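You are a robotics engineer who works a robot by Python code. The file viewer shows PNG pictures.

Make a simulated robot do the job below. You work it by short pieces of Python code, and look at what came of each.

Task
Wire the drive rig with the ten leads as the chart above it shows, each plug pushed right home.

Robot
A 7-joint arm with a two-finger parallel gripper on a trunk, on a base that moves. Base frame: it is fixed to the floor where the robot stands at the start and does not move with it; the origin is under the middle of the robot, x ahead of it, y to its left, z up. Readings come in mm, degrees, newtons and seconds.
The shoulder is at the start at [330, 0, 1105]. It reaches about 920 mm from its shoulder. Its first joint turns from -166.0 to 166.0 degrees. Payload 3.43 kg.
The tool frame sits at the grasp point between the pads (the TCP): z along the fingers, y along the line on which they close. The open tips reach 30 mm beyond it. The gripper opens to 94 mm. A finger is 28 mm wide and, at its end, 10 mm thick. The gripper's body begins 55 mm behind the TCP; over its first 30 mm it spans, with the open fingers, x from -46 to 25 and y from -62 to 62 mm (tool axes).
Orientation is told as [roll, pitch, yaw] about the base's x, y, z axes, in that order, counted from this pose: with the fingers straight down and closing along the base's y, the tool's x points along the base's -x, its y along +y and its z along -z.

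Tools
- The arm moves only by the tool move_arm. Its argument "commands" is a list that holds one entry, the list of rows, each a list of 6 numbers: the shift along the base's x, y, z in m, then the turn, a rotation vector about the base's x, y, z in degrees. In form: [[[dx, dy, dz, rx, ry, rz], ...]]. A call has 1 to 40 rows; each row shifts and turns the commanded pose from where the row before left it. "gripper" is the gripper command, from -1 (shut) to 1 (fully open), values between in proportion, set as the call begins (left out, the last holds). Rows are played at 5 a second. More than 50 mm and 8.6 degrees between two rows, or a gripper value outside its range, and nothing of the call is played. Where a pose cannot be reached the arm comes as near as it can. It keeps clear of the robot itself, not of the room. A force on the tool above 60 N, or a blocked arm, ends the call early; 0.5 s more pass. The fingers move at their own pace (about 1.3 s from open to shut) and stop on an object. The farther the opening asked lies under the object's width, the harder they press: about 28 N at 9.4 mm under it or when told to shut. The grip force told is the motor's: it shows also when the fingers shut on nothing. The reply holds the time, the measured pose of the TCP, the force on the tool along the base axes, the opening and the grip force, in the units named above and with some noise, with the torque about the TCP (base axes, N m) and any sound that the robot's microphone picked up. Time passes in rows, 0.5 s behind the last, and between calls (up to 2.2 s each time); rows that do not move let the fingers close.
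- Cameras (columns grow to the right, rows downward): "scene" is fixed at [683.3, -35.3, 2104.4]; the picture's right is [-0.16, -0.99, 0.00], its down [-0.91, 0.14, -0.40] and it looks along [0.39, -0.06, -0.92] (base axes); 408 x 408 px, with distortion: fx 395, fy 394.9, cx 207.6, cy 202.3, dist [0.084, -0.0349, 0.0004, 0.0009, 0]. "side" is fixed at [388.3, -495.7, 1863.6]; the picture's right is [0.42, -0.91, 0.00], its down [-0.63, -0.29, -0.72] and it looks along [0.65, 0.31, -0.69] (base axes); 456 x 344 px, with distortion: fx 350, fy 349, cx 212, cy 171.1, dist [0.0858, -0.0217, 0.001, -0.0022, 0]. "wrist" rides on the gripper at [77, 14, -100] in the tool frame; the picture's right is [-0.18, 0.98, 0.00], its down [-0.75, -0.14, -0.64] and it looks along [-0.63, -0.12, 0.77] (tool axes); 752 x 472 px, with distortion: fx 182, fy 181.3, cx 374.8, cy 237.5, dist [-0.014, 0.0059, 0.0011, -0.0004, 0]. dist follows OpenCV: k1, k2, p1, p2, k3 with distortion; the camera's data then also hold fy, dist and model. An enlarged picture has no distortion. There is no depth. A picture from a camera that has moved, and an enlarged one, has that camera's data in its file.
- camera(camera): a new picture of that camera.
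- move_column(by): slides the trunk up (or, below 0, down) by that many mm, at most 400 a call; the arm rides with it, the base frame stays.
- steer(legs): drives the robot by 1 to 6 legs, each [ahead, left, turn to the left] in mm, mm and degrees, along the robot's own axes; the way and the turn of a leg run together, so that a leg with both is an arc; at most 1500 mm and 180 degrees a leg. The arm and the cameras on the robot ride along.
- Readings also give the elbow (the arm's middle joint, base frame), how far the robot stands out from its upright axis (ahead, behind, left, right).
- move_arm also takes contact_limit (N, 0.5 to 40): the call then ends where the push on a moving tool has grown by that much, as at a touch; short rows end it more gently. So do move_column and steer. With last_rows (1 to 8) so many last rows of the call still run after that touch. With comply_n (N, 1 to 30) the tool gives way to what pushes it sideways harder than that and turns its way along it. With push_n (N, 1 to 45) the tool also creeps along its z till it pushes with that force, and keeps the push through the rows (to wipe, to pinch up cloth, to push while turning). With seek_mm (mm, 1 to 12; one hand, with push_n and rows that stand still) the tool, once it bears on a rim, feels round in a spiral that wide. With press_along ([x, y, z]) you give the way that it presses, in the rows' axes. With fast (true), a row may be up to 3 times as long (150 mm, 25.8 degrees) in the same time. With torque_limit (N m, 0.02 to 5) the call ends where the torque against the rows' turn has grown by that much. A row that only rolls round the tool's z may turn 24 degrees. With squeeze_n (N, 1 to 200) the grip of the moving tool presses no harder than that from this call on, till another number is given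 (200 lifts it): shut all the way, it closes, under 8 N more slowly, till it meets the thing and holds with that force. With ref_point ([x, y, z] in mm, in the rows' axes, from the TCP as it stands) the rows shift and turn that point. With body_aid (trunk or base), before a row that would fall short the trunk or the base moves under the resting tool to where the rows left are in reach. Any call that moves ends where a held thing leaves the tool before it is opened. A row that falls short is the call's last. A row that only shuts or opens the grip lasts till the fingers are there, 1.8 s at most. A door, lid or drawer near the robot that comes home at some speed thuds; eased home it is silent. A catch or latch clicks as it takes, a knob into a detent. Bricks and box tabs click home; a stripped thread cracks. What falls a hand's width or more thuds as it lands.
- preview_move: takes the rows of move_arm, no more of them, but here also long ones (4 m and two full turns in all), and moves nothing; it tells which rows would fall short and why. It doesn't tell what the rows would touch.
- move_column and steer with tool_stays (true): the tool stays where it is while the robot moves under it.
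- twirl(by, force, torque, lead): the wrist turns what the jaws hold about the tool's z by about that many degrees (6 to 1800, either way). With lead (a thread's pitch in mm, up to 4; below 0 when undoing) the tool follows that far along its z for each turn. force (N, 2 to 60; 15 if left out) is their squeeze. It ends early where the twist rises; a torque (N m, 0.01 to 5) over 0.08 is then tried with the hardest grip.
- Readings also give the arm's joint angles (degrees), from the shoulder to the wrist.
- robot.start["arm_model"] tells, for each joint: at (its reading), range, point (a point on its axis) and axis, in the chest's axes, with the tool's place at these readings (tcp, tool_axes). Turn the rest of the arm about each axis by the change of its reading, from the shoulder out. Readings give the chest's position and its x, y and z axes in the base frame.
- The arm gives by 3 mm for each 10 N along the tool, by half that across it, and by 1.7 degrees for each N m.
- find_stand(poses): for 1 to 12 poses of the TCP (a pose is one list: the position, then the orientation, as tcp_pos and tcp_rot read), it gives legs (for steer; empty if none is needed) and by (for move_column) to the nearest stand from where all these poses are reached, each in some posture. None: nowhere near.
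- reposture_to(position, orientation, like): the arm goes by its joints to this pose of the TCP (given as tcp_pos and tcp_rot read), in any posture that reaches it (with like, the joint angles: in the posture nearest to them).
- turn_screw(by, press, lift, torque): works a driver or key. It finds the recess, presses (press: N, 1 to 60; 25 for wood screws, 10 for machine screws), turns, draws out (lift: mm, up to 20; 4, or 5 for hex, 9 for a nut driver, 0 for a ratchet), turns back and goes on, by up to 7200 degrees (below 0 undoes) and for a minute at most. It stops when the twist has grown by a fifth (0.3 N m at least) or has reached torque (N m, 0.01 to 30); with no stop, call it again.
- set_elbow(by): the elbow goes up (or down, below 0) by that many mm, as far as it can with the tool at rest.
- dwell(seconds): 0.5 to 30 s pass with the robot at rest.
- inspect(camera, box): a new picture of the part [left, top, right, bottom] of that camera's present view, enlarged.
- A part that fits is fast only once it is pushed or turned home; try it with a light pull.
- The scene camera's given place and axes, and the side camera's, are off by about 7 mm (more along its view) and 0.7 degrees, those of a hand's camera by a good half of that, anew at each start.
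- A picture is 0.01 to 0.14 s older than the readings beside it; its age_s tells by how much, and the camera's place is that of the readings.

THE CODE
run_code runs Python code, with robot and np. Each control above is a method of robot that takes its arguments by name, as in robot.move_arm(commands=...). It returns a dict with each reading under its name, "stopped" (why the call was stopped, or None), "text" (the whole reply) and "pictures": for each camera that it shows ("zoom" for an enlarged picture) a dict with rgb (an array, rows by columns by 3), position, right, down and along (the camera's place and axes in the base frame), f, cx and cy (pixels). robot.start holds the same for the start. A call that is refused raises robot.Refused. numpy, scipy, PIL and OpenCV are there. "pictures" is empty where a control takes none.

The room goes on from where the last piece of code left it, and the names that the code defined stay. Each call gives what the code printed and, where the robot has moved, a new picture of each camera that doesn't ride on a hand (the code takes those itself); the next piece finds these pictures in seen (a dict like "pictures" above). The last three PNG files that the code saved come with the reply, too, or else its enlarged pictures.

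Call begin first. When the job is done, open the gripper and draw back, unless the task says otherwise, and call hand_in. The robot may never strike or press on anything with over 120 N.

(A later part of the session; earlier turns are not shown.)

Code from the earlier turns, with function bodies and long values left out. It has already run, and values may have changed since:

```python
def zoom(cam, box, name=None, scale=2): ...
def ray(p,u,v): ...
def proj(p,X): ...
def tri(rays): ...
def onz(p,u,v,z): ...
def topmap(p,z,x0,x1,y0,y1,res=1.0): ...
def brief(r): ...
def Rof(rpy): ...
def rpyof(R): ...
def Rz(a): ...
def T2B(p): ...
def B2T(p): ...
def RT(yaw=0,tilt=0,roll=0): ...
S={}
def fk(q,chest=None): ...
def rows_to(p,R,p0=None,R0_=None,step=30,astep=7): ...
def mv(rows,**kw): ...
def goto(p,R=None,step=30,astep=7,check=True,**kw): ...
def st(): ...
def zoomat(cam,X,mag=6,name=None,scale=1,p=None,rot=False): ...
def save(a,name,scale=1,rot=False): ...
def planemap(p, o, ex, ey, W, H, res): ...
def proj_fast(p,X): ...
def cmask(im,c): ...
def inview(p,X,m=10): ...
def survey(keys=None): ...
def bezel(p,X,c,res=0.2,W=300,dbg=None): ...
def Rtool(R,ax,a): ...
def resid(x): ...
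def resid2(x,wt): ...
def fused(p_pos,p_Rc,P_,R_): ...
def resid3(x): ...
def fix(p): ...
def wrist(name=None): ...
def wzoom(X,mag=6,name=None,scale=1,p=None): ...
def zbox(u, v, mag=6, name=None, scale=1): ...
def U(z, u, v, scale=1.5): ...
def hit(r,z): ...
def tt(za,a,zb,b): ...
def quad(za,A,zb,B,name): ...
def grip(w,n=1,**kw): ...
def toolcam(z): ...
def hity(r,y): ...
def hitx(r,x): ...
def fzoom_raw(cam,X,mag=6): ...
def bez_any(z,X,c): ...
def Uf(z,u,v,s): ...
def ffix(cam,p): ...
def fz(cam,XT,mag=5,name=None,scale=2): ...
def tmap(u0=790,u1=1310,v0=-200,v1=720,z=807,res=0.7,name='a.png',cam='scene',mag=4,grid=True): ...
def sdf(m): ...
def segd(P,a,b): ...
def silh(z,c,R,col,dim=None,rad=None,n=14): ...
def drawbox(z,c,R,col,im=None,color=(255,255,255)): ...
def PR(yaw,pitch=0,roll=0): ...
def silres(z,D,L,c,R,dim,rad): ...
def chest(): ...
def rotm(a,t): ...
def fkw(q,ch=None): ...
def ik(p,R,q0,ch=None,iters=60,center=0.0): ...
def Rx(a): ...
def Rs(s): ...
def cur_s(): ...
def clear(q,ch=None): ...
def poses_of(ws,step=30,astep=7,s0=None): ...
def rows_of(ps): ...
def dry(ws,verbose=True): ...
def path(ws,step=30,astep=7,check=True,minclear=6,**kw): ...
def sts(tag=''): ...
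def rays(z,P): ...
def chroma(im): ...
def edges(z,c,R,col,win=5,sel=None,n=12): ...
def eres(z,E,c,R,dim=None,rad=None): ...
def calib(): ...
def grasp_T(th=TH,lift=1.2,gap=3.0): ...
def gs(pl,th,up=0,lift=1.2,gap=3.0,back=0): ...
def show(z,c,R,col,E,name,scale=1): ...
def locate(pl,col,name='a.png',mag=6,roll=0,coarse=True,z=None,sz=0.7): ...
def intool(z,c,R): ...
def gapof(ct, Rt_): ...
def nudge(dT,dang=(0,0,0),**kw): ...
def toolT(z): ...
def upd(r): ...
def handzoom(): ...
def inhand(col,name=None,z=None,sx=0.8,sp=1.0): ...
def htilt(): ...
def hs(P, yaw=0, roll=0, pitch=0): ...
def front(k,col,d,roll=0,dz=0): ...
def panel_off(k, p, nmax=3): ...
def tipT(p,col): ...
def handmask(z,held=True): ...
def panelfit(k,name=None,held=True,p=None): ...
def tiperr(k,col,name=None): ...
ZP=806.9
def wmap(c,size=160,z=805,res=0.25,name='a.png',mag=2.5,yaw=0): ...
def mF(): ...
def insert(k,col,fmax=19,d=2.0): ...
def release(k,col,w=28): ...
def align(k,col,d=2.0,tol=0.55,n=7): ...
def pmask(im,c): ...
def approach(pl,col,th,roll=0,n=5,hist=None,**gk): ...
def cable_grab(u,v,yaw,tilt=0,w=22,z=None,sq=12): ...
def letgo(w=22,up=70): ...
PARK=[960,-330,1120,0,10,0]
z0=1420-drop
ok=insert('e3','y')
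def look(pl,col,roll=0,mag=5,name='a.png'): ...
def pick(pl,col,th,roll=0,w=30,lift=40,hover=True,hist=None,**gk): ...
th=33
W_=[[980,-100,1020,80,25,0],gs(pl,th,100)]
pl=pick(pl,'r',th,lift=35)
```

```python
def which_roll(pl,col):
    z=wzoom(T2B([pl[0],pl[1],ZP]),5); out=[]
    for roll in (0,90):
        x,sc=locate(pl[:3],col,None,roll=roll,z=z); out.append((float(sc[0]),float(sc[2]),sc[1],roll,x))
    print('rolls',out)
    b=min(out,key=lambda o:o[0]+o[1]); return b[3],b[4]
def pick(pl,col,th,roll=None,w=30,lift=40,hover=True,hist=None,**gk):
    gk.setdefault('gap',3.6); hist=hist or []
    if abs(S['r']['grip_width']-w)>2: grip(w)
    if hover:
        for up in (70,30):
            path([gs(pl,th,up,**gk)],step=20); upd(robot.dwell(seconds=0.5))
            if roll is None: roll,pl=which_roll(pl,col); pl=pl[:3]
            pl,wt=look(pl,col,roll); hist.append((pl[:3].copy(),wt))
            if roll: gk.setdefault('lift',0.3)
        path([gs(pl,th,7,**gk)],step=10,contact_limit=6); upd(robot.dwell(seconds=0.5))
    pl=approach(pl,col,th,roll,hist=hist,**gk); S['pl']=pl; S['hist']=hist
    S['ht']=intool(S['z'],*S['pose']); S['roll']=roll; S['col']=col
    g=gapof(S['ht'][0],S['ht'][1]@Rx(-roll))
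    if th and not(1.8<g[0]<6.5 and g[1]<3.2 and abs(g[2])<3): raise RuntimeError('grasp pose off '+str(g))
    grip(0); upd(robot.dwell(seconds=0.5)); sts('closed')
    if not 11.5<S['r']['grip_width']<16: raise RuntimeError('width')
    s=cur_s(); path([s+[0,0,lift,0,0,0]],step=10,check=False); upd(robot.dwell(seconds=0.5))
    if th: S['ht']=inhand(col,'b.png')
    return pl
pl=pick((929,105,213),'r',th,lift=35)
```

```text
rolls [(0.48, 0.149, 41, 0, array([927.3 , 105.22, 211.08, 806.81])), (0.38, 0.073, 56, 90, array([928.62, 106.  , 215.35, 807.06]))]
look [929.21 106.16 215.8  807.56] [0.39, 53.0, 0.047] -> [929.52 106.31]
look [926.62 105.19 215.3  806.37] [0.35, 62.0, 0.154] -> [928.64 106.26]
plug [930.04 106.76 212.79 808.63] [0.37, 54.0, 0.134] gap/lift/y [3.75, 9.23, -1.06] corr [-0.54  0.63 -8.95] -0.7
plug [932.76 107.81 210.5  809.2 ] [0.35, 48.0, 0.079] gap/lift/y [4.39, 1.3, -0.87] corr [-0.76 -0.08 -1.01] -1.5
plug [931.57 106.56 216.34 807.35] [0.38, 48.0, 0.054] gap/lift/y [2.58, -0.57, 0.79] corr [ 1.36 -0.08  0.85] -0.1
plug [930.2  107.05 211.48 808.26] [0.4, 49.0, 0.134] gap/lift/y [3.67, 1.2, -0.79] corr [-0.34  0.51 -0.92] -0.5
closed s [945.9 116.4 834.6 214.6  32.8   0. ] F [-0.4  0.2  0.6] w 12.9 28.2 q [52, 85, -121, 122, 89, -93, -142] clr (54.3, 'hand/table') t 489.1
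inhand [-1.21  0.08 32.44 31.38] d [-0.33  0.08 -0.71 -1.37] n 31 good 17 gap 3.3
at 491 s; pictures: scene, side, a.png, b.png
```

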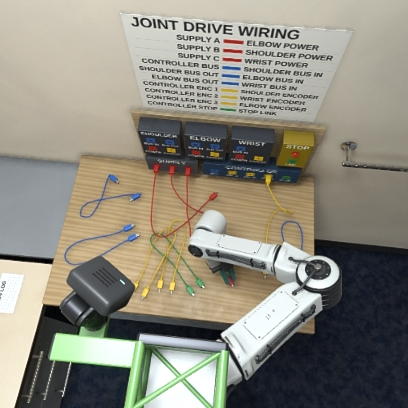

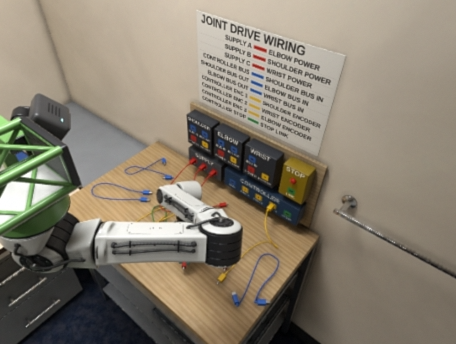

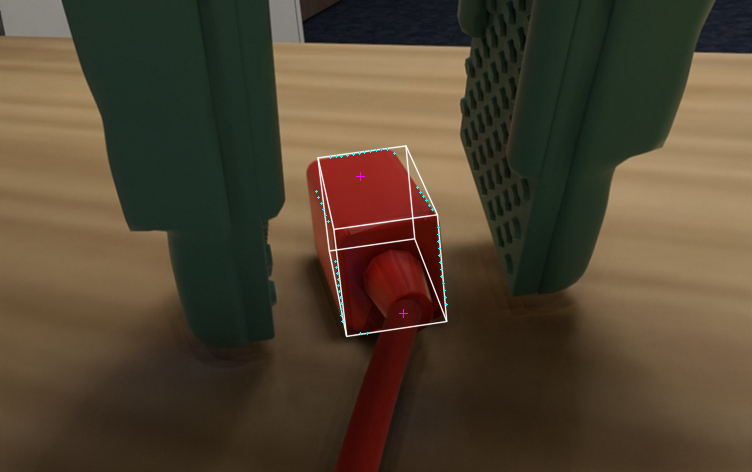

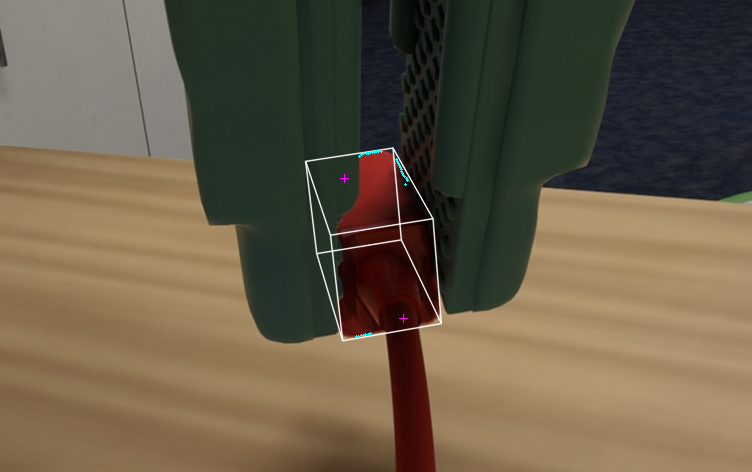

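```python
W_=[hs([915,250,860],160),hs([930,420,875],110),hs([1060,440,960],50),hs([1170,400,1010],5),front('sh_pw','r',28)]
dry(W_)
path(W_[:2],step=14,astep=5); sts(); fz('scene',[1080,260,830],2.5,'b.png')
path(W_[2:],step=14,astep=5); upd(robot.dwell(seconds=0.5)); sts(); wrist('a.png')
```

```text
dry: q [23, 81, -90, 104, 51, -87, 82] err 0.0 clear (60.0, 'hand/rig') | every row is in reach
 s [935.4 402.3 900.9 110.1  31.3  -0.3] F [0.1 0.4 0.3] w 12.9 27.9 q [46, 72, -109, 136, 74, -60, -19] clr (123.4, 'hand/table') t 495.8
 s [1225.4  395.1 1031.8    0.2   31.5    0.3] F [-0.3 -0.6  0.3] w 12.9 27.6 q [22, 72, -83, 104, 43, -94, 75] clr (61.6, 'hand/rig') t 502.4
at 502 s; pictures: scene, side, b.png, a.png
```

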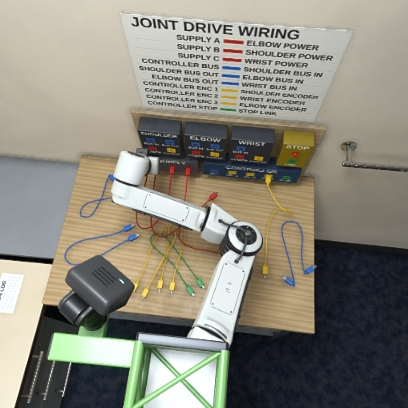

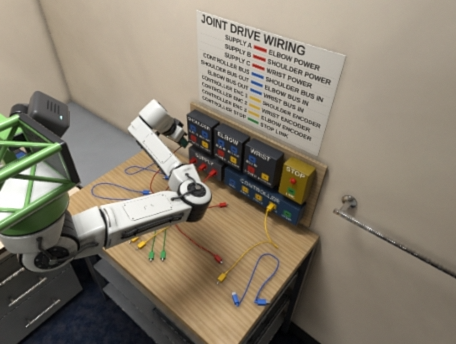

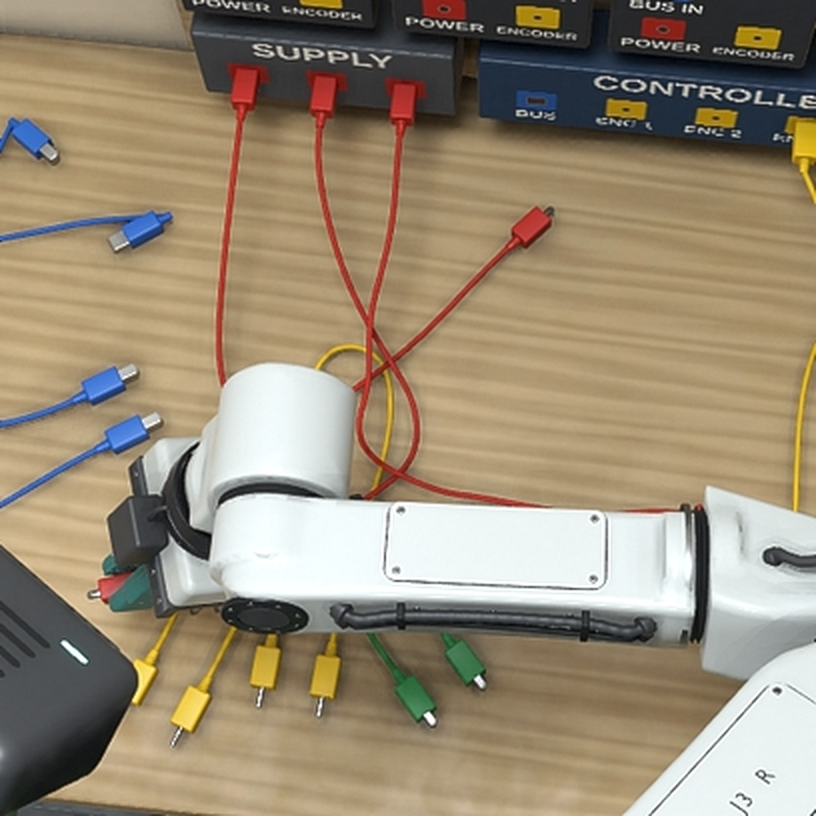

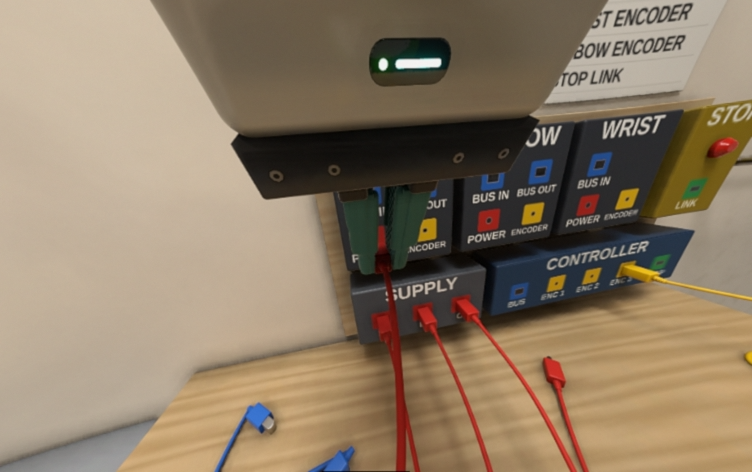

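```python
ok=insert('sh_pw','r')
if ok:
    release('sh_pw','r')
    s=cur_s(); path([s+[-60,0,70,0,0,0],[1050,100,1120,0,20,0],PARK]); tmap()
```

```text
tip err [-26.85   0.74   0.96] ang [ 0.1  0.2 90.4] camcorr [ 0.47  1.32 -0.24] (23, 12, 11) F [ 0.4 -0.2 -0.2]
  tip err [-3.25 -0.8   0.92] ang [ 0.1  0.1 90.3] camcorr [ 0.43  0.61 -0.04] (34, 13, 20) F [0.1 0.2 0.2]
  tip err [-2.09 -0.62 -0.53] ang [ 0.1  0.1 90.3] camcorr [ 0.04  0.77 -0.11] (35, 14, 20) F [ 0.3 -0.2 -0.2]
  tip err [-3.12  0.75  0.49] ang [ 0.2  0.1 90.3] camcorr [0.44 0.21 0.02] (37, 15, 22) F [-0.1 -0.1  0.1]
  tip err [-2.66 -0.3   0.05] ang [ 0.1  0.1 90.3] camcorr [-0.01  0.43  0.13] (35, 14, 21) F [ 0.3  0.1 -0.1]
  tip err [-0.21  0.23 -0.39] ang [ 0.2  0.1 90.3] camcorr [-0.66  0.01 -0.22] (41, 16, 23) F [-0.  -0.1  0.1]
  tip err [ 1.46 -0.24  0.36] ang [ 0.1  0.1 90.2] camcorr [0.41 0.89 0.43] (40, 17, 21) F [-2.6 -1.3  1. ]
  tip err [ 2.88 -0.2   0.43] ang [-0.  -0.1 90.2] camcorr [ 0.64  0.61 -0.65] (42, 19, 22) F [-5.8 -2.4  1.1]
  tip err [ 4.9  -0.15  0.45] ang [-0.2 -0.4 89.9] camcorr [ 0.82  0.18 -0.28] (46, 22, 24) F [-10.2  -3.4   1.2]
  tip err [ 7.25 -0.1   0.49] ang [-0.2 -0.3 89.9] camcorr [ 0.63  0.37 -0.3 ] (48, 24, 22) F [-8.8 -3.6  0.9]
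  >> heard: snap
  tip err [ 9.18 -0.05  0.39] ang [-0.1 -0.5 89.9] camcorr [0.34 0.07 0.82] (48, 22, 24) F [-9.3 -3.  -0.2]
  >> stopped in row 4: the force on the tool changed by as much as was asked; the commanded pose now lies on the row's line, as far along as the tool got
STOP: stopped in row 4: the force on the tool changed by as much as was asked; the commanded pose now lies on the row's line, as far along as the tool got
  tip err [ 9.31 -0.16  0.36] ang [-0.  -0.7 89.9] camcorr [0.47 0.43 0.42] (48, 22, 22) F [-19.4  -4.    1.4]
snapped True depth 9.3 of 9.5
at 526 s; pictures: scene, side, b.png, a.png
```

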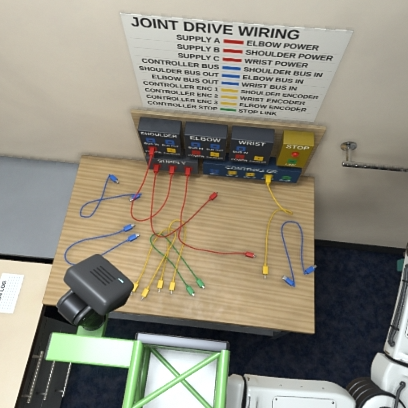

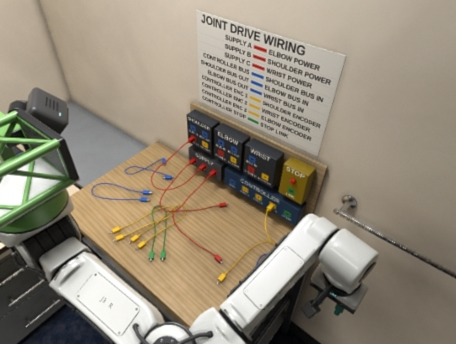

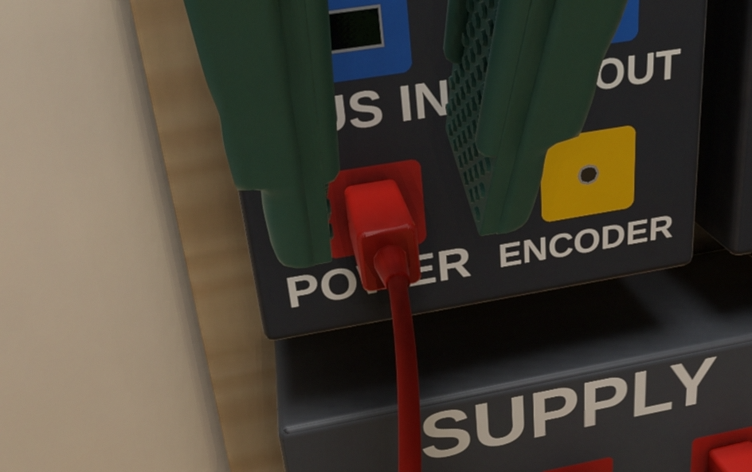

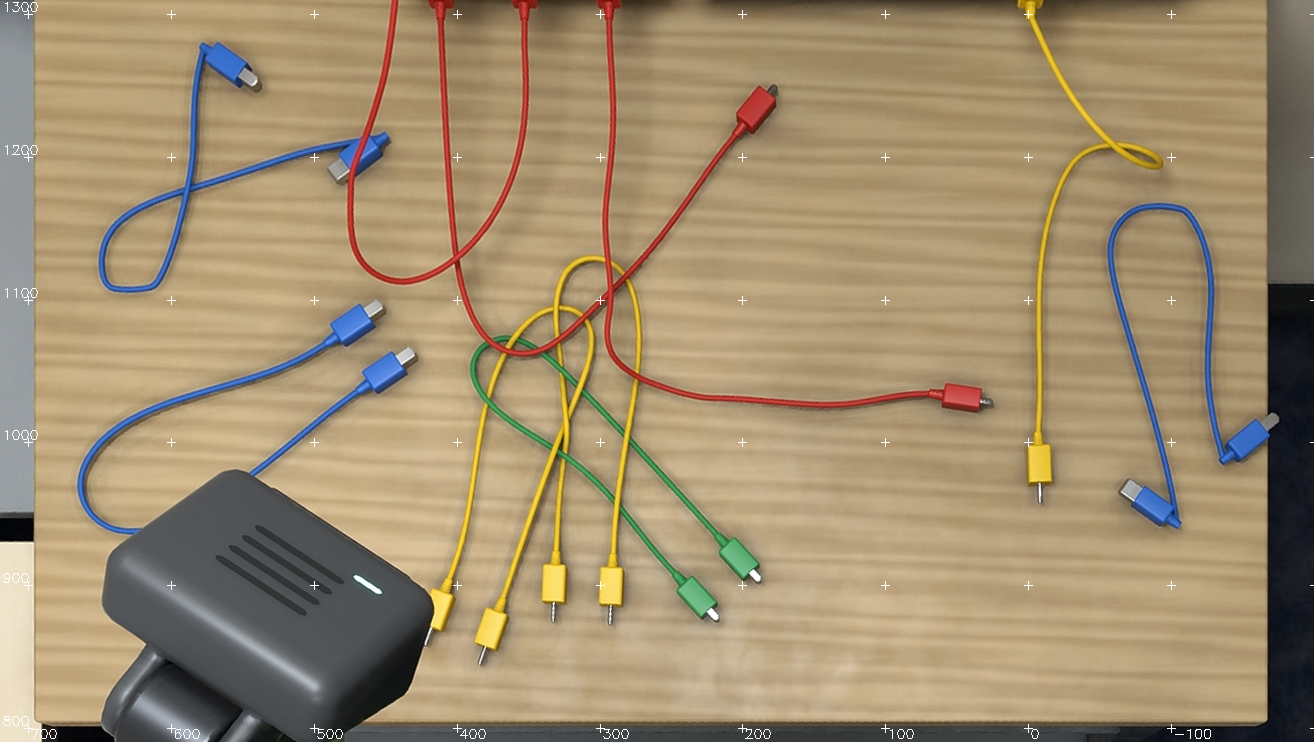

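```python
pl=(1233,190,-40); th=33
W_=[[1100,50,1050,-10,25,0],gs(pl,th,110)]
dry(W_+[gs(pl,th,0)])
path(W_)
pl=pick(pl,'r',th,lift=35)
wrist('c.png')
```

```text
dry: q [37, 64, -107, 93, 31, -86, 109] err 0.0 clear (51.2, 'hand/rig') | every row is in reach
rolls [(0.25, 0.111, 62, 0, array([1233.25,  191.33,  -39.54,  806.58])), (0.26, 0.083, 56, 90, array([1224.14,  201.01,  -39.96,  816.83]))]
look [1224.25  200.87  -40.01  816.71] [0.26, 56.0, 0.062] -> [1230.25  194.3 ]
look [1224.97  198.92  -40.46  812.1 ] [0.27, 55.0, 0.07] -> [1229.22  194.15]
plug [1225.48  198.68  -40.07  810.94] [0.29, 55.0, 0.058] gap/lift/y [1.77, 8.61, 0.74] corr [-0.93  1.65 -8.31] 0.3
plug [1225.86  199.35  -39.89  809.83] [0.29, 52.0, 0.057] gap/lift/y [2.6, 2.41, 0.35] corr [-0.52  0.82 -2.1 ] 0.2
plug [1226.58  198.36  -39.84  809.61] [0.32, 52.0, 0.059] gap/lift/y [3.22, 1.94, -0.54] corr [-0.65 -0.25 -1.64] 0.2
plug [1226.95  198.38  -39.67  809.3 ] [0.29, 52.0, 0.051] gap/lift/y [2.79, -0.93, 0.25] corr [-0.48  0.62  1.23] 0.3
plug [1226.17  198.77  -39.92  809.81] [0.29, 53.0, 0.055] gap/lift/y [3.67, 0.61, 0.6] corr [ 0.44  0.31 -0.31] 0.4
closed s [1214.3  205.8  833.7  -39.8   33.    -0. ] F [ 0.3 -0.2 -0.3] w 14.7 28.1 q [38, 58, -100, 94, 25, -91, 102] clr (52.0, 'hand/table') t 540.6
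inhand [-2.06  0.1  32.17 32.69] d [-0.91  0.1  -0.55 -0.38] n 39 good 36 gap 4.07
at 542 s; pictures: scene, side, a.png, b.png, c.png
```

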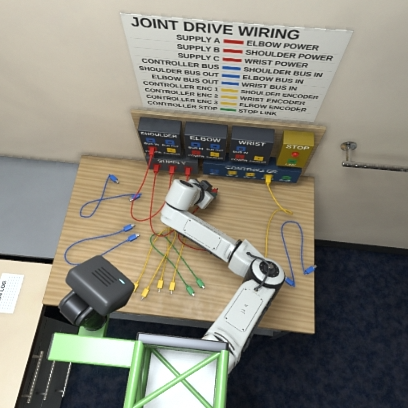

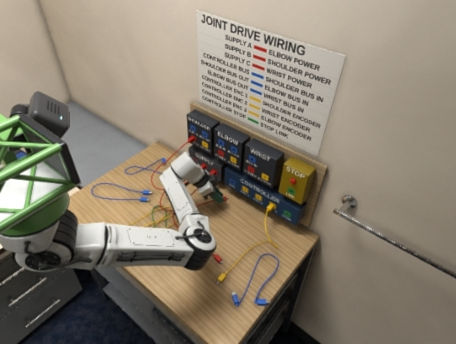

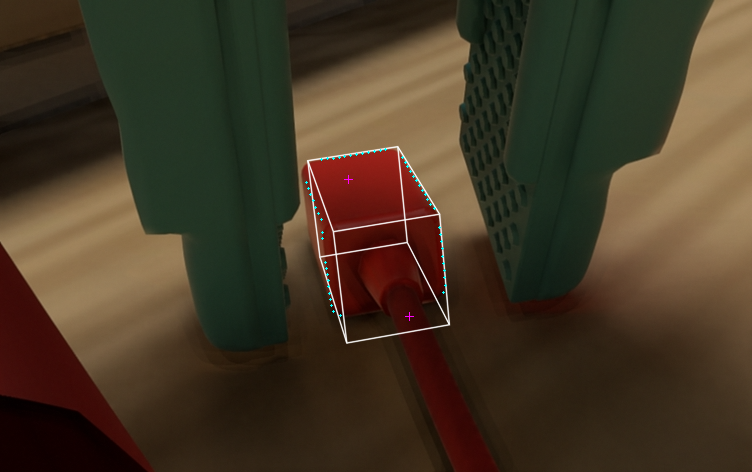

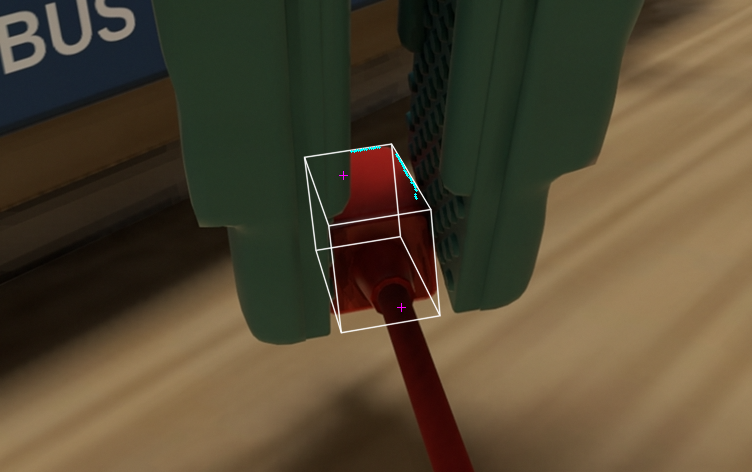

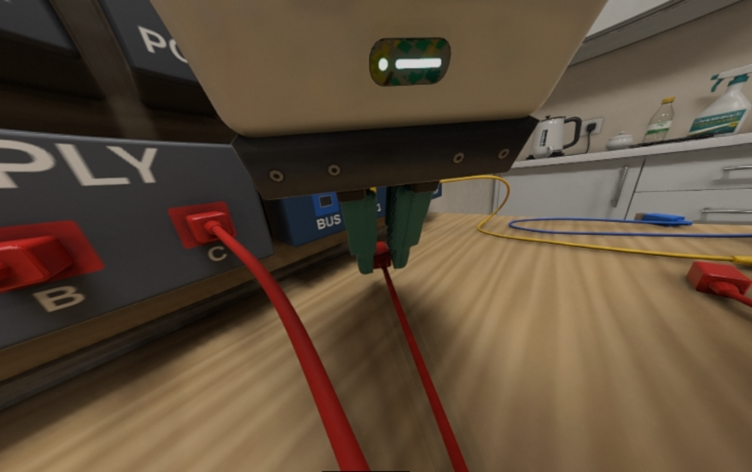

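```python
def which_roll(pl,col):
    z=wzoom(T2B([pl[0],pl[1],ZP]),5); out=[]
    for roll in (0,90):
        x,sc=locate(pl[:3],col,None,roll=roll,z=z); out.append((float(sc[0])+float(sc[2])+0.04*abs(x[3]-ZP-roll/90),float(sc[0]),sc[1],roll,x))
    print('rolls',out)
    b=min(out,key=lambda o:o[0]); return b[3],b[4]
s=cur_s(); s2=np.r_[1190,185,s[2],-20,33,0]
path([s2],step=10); path([s2-[0,0,34,0,0,0]],step=5,contact_limit=4,check=False); sts()
grip(30)
pl=(1190+22*np.cos(np.radians(20)),185-22*np.sin(np.radians(20)),-20)
s=cur_s(); path([s+[0,0,30,0,0,0]],check=False)
pl=pick(pl,'r',th,roll=0,lift=35)
```

```text
s [1191.5  183.4  834.3  -20.2   33.     0.3] F [-0.2  0.4  0.2] w 14.7 28.5 q [50, 60, -108, 105, 23, -79, 88] clr (51.8, 'hand/table') t 545.1
look [1214.78  174.15  -43.25  806.47] [0.4, 50.0, 0.056] -> [1214.38  174.37]
look [1214.86  173.72  -43.4   806.76] [0.32, 62.0, 0.214] -> [1214.73  173.87]
plug [1212.46  176.04  -48.42  807.79] [0.43, 51.0, 0.145] gap/lift/y [2.26, 6.56, -3.13] corr [-3.04 -0.92 -5.36] -0.9
plug [1213.47  175.72  -48.52  807.34] [0.42, 47.0, 0.073] gap/lift/y [2.2, 1.3, -0.32] corr [-0.9   1.03 -0.09] -1.2
plug [1213.48  174.65  -47.56  807.47] [0.47, 48.0, 0.184] gap/lift/y [4.01, 0.98, -0.01] corr [ 0.44 -0.26  0.23] -0.4
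closed s [1199.8  187.2  834.8  -45.1   33.1    0.1] F [ 0.3 -0.  -0.1] w 14.7 28.3 q [40, 57, -100, 96, 25, -94, 106] clr (51.5, 'hand/table') t 554.6
inhand [-0.72  0.16 33.42 32.21] d [ 0.5   0.16  0.2  -0.91] n 53 good 37 gap 3.54
at 556 s; pictures: scene, side, a.png, b.png
```

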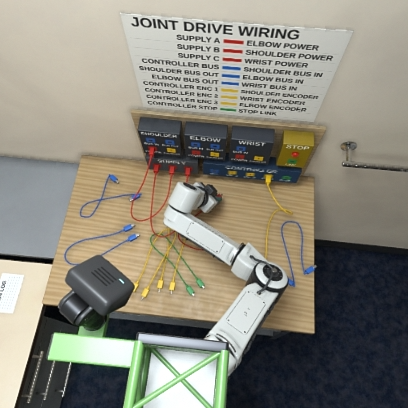

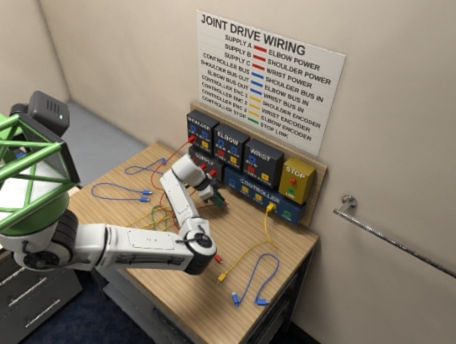

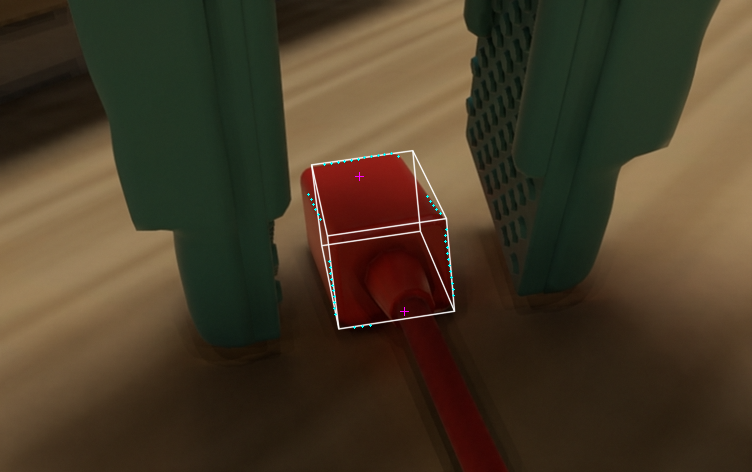

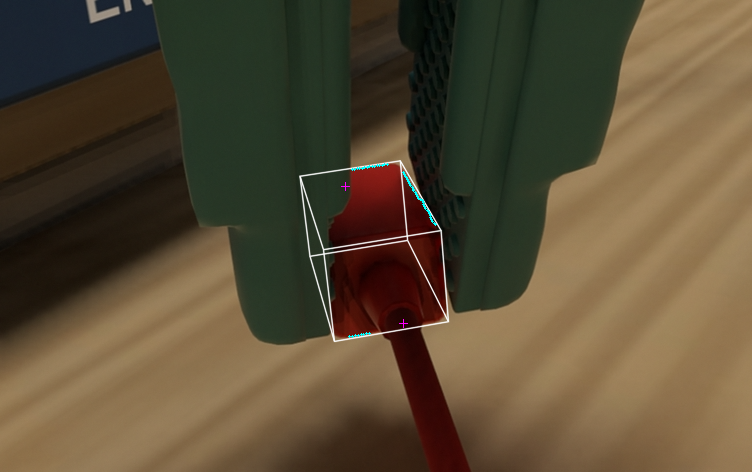

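```python
path([hs([1200,185,920],-25),hs([1195,240,1004],0),front('el_pw','r',25)],step=14,astep=5); upd(robot.dwell(seconds=0.5)); sts(); wrist('c.png')
ok=insert('el_pw','r')
if ok:
    release('el_pw','r')
    s=cur_s(); path([s+[-60,0,70,0,0,0],[1050,0,1120,0,20,0],PARK]); tmap()
```

```text
s [1225.6  256.4 1029.8   -0.2   32.1   -0.1] F [ 0.4  0.6 -1.3] w 14.7 28.2 q [41, 75, -88, 112, 47, -86, 69] clr (60.2, 'hand/rig') t 560.6
  tip err [-25.39   1.27  -2.13] ang [-0.2  0.  -0.1] camcorr [ 0.46  0.92 -0.39] (118, 41, 39) F [ 0.1 -0.3 -0. ]
  tip err [-3.51 -0.37  0.19] ang [-0.2 -0.  -0.1] camcorr [0.42 0.64 0.65] (128, 47, 53) F [ 0.3  0.3 -0.2]
  tip err [-2.61  0.08 -0.09] ang [-0.2 -0.  -0.1] camcorr [-0.16  0.37 -0.66] (130, 52, 58) F [-0.   0.2 -0.1]
  tip err [-1.32  0.26  0.53] ang [-0.3 -0.  -0.1] camcorr [0.23 1.11 0.07] (130, 60, 54) F [-0.1 -0.3 -0.5]
  tip err [0.71 0.25 0.78] ang [-0.2 -0.  -0.1] camcorr [-0.11  0.21 -0.58] (130, 52, 58) F [-1.7  0.8  0.8]
  tip err [2.95 0.18 0.82] ang [-0.2 -0.5 -0.2] camcorr [0.94 0.59 0.44] (134, 52, 59) F [-5.5  0.2 -0.8]
  tip err [4.11 0.2  0.79] ang [-0.  -0.6 -0.1] camcorr [-0.26  0.22 -0.47] (135, 59, 59) F [-8.9  0.1 -0.5]
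  >> heard: snap
  tip err [7.55 0.22 0.78] ang [-0.2 -0.5 -0.3] camcorr [0.65 0.41 0.44] (134, 58, 51) F [-9.  -0.8  0.5]
  tip err [8.76 0.22 0.73] ang [-0.3 -0.6 -0.2] camcorr [ 0.35 -0.36  0.19] (135, 70, 63) F [-9.1 -0.6 -0.3]
  tip err [8.8  0.18 0.71] ang [-0.2 -0.9 -0.3] camcorr [-0.25 -0.43  0.01] (136, 71, 64) F [-15.1  -2.    0.3]
  tip err [8.85 0.18 0.68] ang [-0.2 -0.9 -0.3] camcorr [-0.19 -0.4  -0.01] (136, 65, 62) F [-18.8  -2.3   1.7]
  tip err [8.91 0.15 0.6 ] ang [-0.2 -1.2 -0.3] camcorr [0.27 0.11 0.38] (138, 71, 63) F [-24.8  -2.    2.4]
snapped True depth 8.9 of 9.5
at 587 s; pictures: scene, side, c.png, b.png, a.png
```

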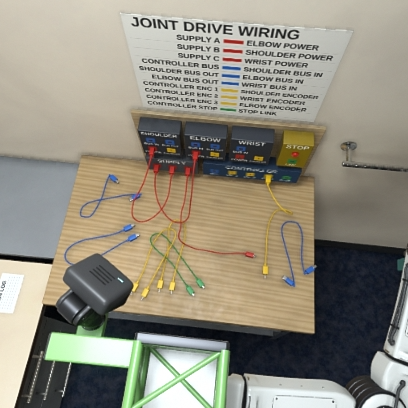

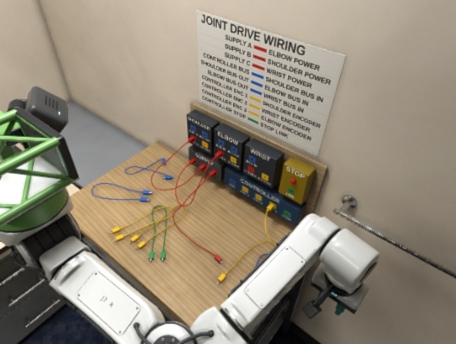

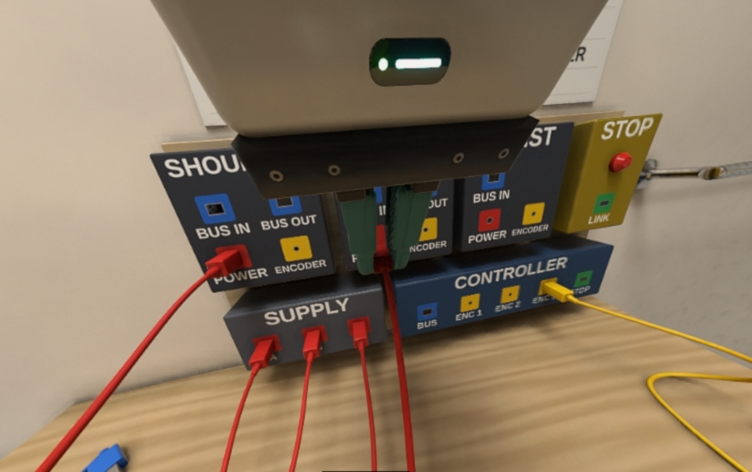

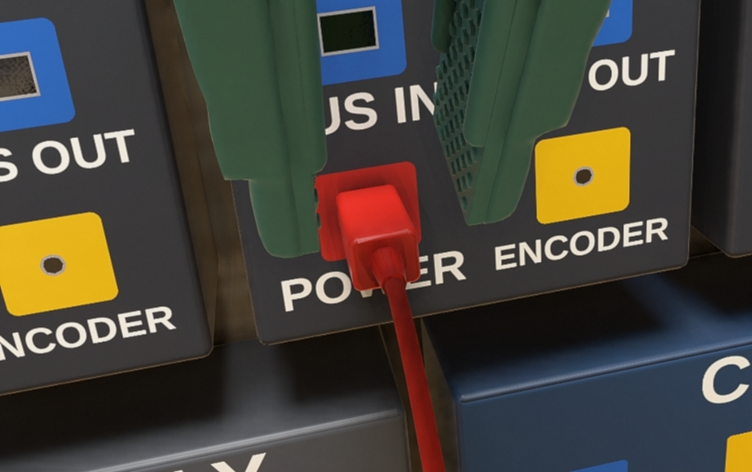

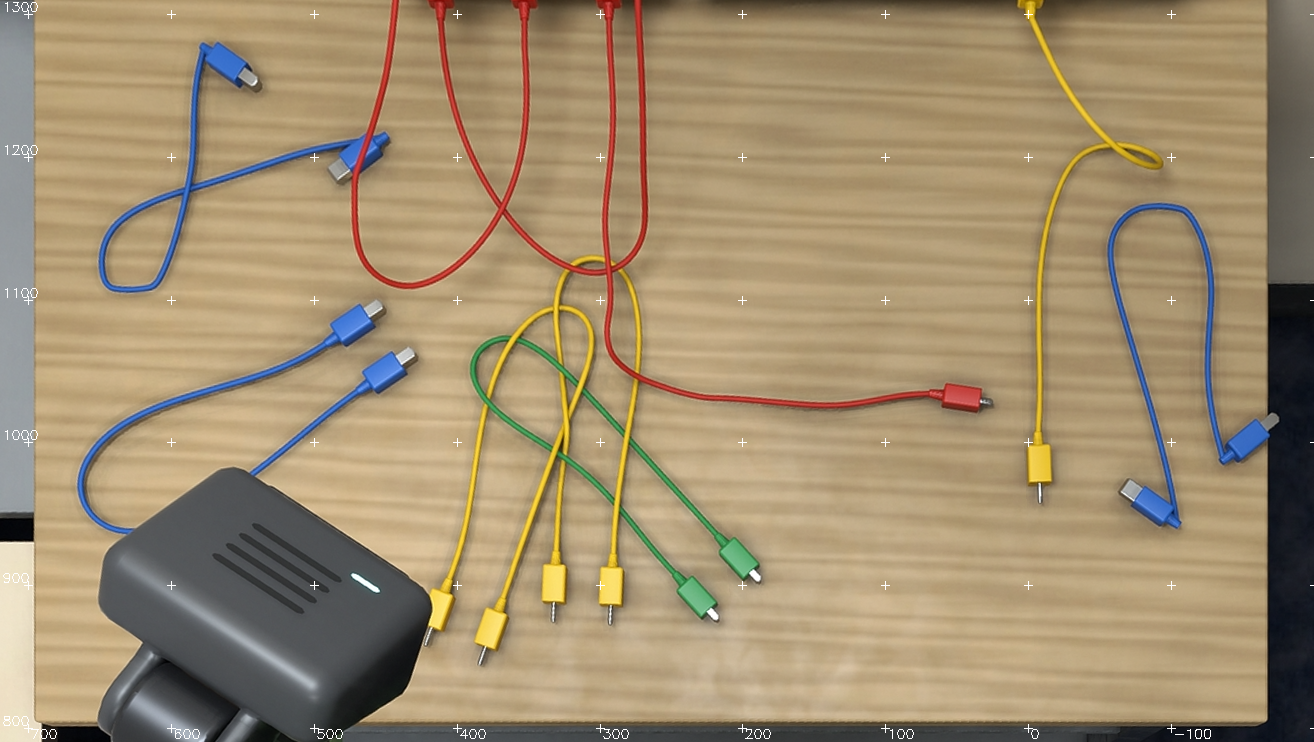

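```python
tmap(930,1150,230,420,res=0.22,mag=6)
path([[1000,0,1020,60,20,0],[1010,300,930,90,-5,0]]); upd(robot.dwell(seconds=0.5)); grip(94)
path([[1010,380,920,90,-10,0]]); upd(robot.dwell(seconds=0.5))
wmap((1040,330),size=200,res=0.22,name='b.png',mag=2.6)
```

```text
at 596 s; pictures: scene, side, a.png, b.png
```

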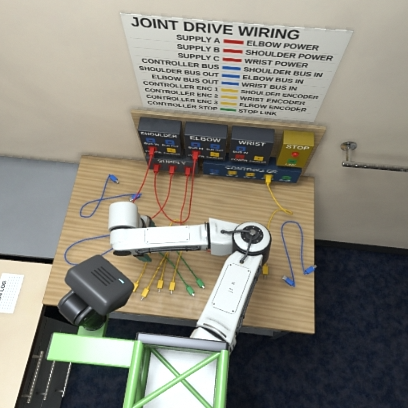

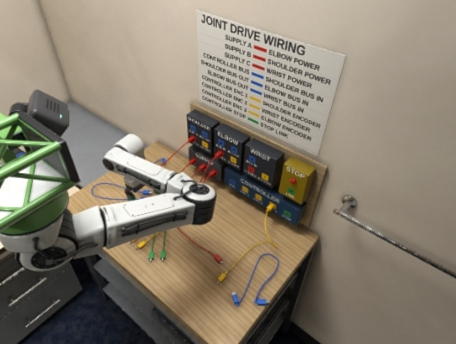

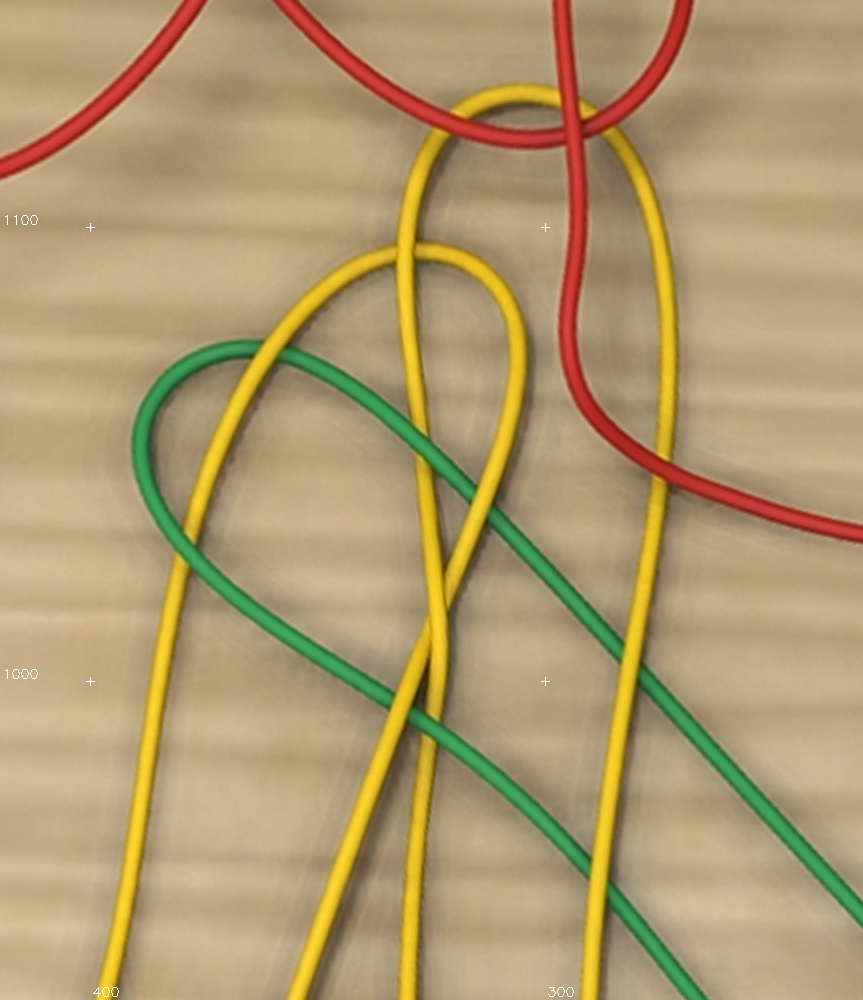

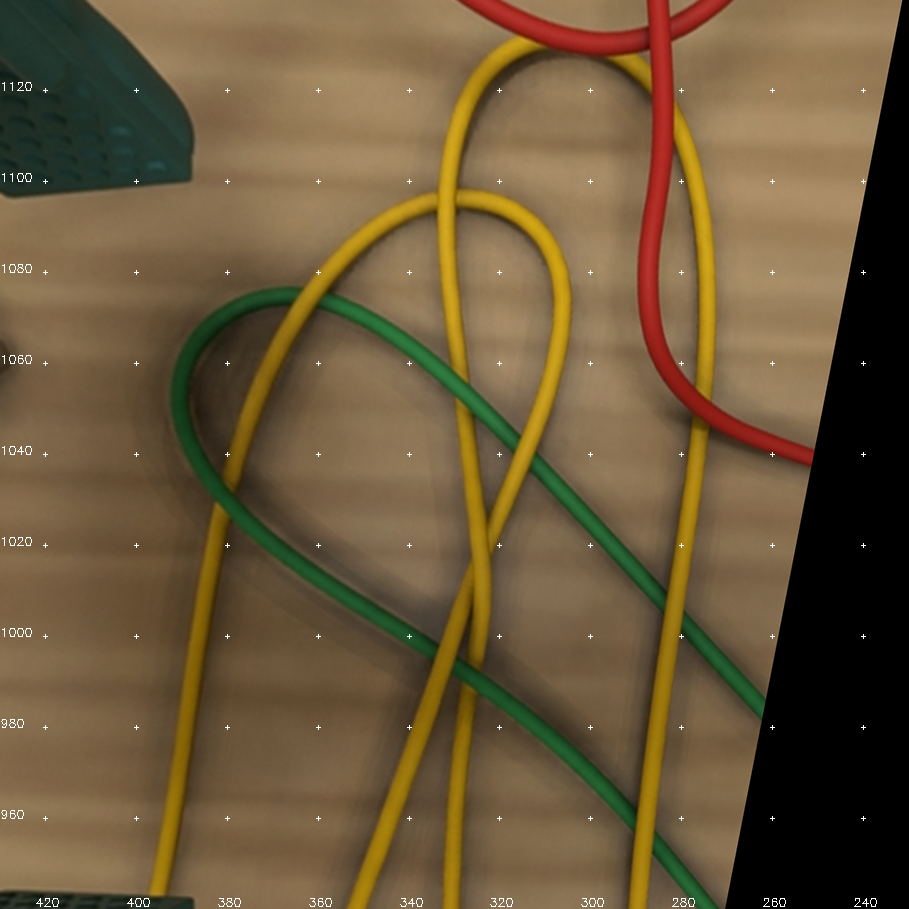

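```python
grip(20)
s=cable_grab(1010,356,57,w=20)
path([s+[8,35,20,0,0,0],[1025,440,890,70,0,0]],step=8,contact_limit=4); sts()
wrist('a.png'); fz('side',[980,330,830],4,'c.png')
```

```text
grab s [1010.8  358.9  833.7   57.     0.1   -0. ] F [-1.   0.2  0.9] w 3.7 11.9 q [36, 64, -108, 121, 58, -90, 33] clr (86.0, 'hand/table') t 602.7
 s [1024.1  439.2  887.5   70.1   -0.2    0.1] F [-0.9 -1.3 -0.3] w 3.7 12.6 q [22, 69, -98, 116, 68, -93, 26] clr (140.3, 'hand/table') t 607.2
at 608 s; pictures: scene, side, b.png, a.png, c.png
```

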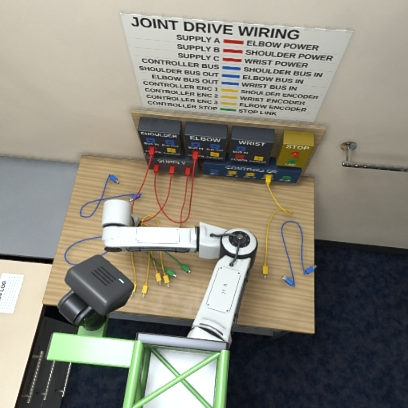

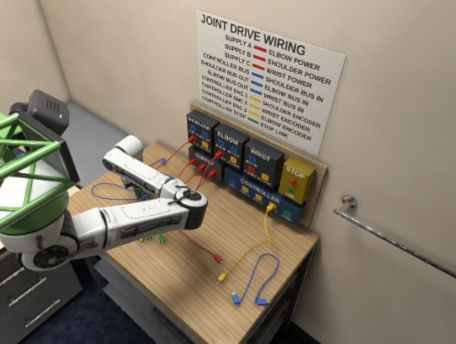

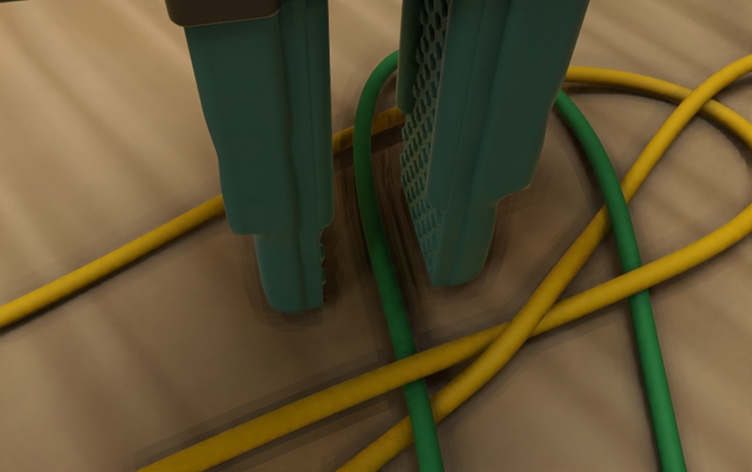

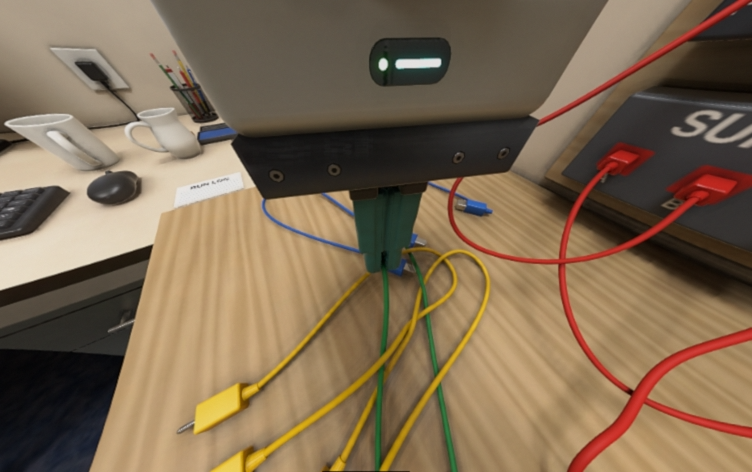

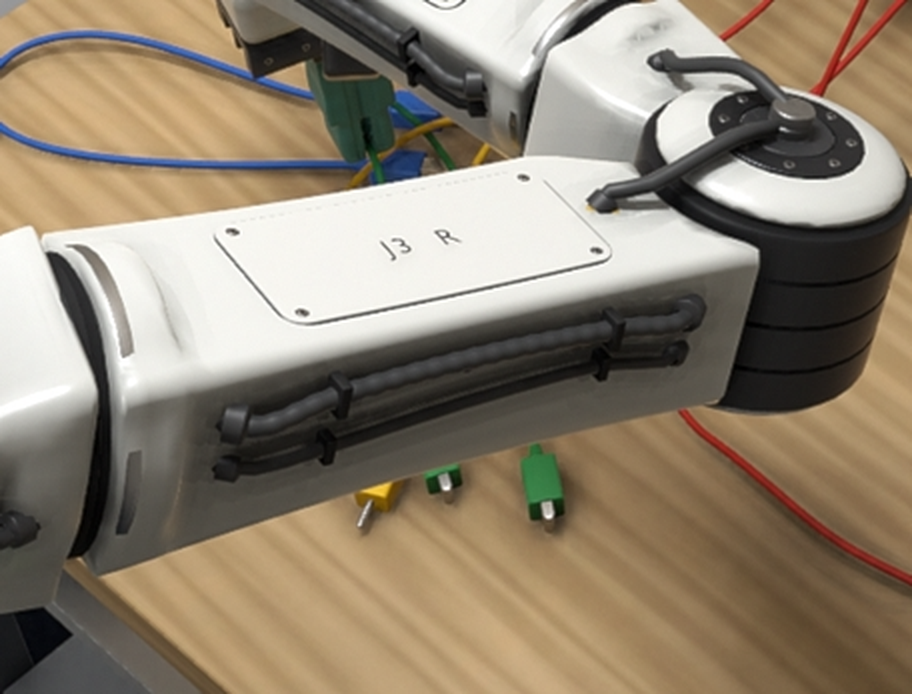

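```python
path([[1000,400,1000,70,-10,0]],step=8,contact_limit=4); sts()
wrist('a.png'); fz('scene',[980,370,830],4,'c.png')
```

```text
s [1002.7  399.5 1000.1   70.2   -9.8   -0.1] F [-0.8 -0.4 -0.7] w 3.7 12.7 q [22, 87, -92, 124, 92, -98, 32] clr (226.9, 'hand/rig') t 613.0
at 613 s; pictures: scene, side, a.png, c.png
```

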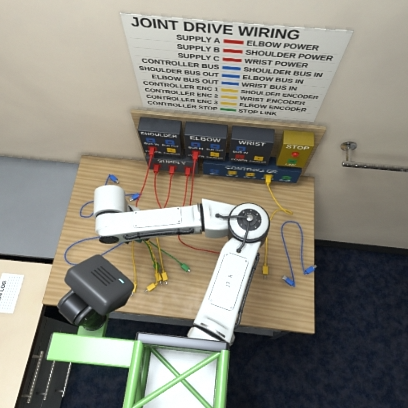

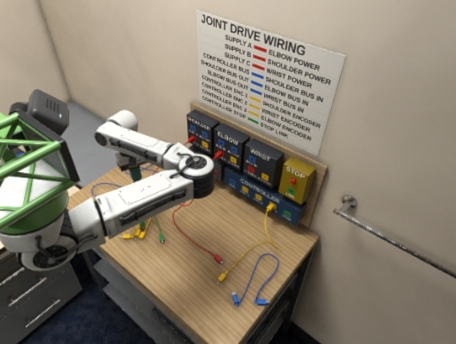

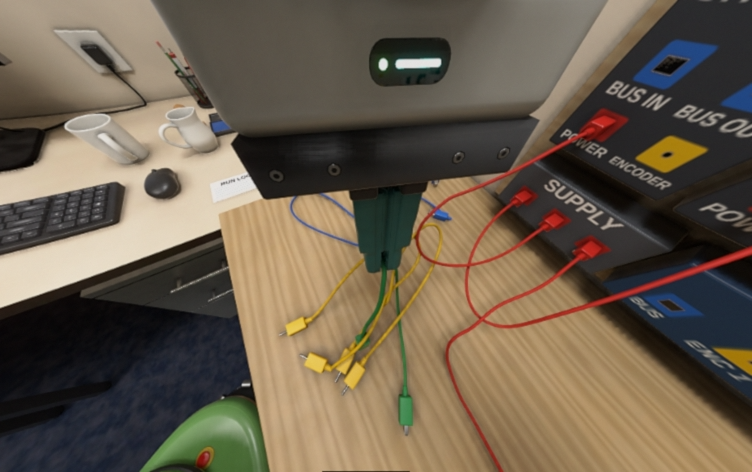

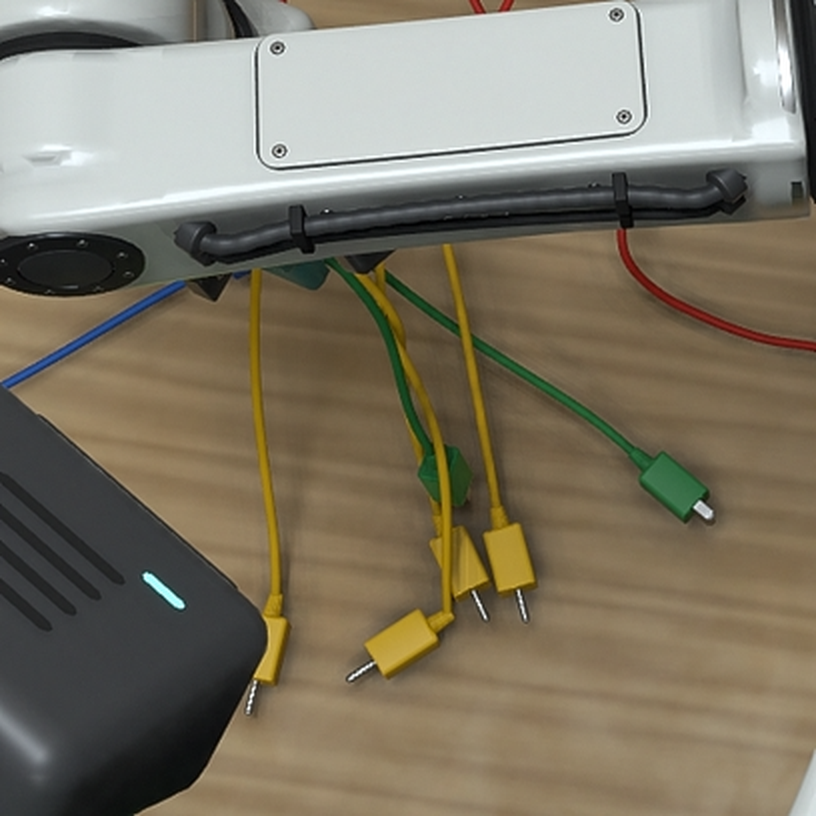

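```python
path([[1015,395,1100,70,-15,0]],step=8,contact_limit=4); upd(robot.dwell(seconds=0.5)); sts()
p=wrist(); wzoom(T2B([1010,380,830]),3,'a.png',p=p)
path([[1020,395,1170,70,-15,0]],step=8,contact_limit=4); upd(robot.dwell(seconds=0.5)); sts()
p=wrist(); wzoom(T2B([1010,380,850]),3,'b.png',p=p); fz('side',[1010,380,850],4,'c.png')
```

```text
s [1012.2  394.2 1102.    70.   -14.9    0.2] F [-0.1 -0.3 -0.2] w 3.7 12.5 q [20, 103, -87, 118, 110, -100, 28] clr (223.6, 'hand/rig') t 618.1
 s [1022.7  394.8 1166.9   70.   -15.3    0. ] F [-0.1 -0.8 -0.5] w 3.7 12.0 q [20, 108, -81, 112, 117, -105, 26] clr (236.1, 'hand/rig') t 622.4
at 622 s; pictures: scene, side, a.png, b.png, c.png
```

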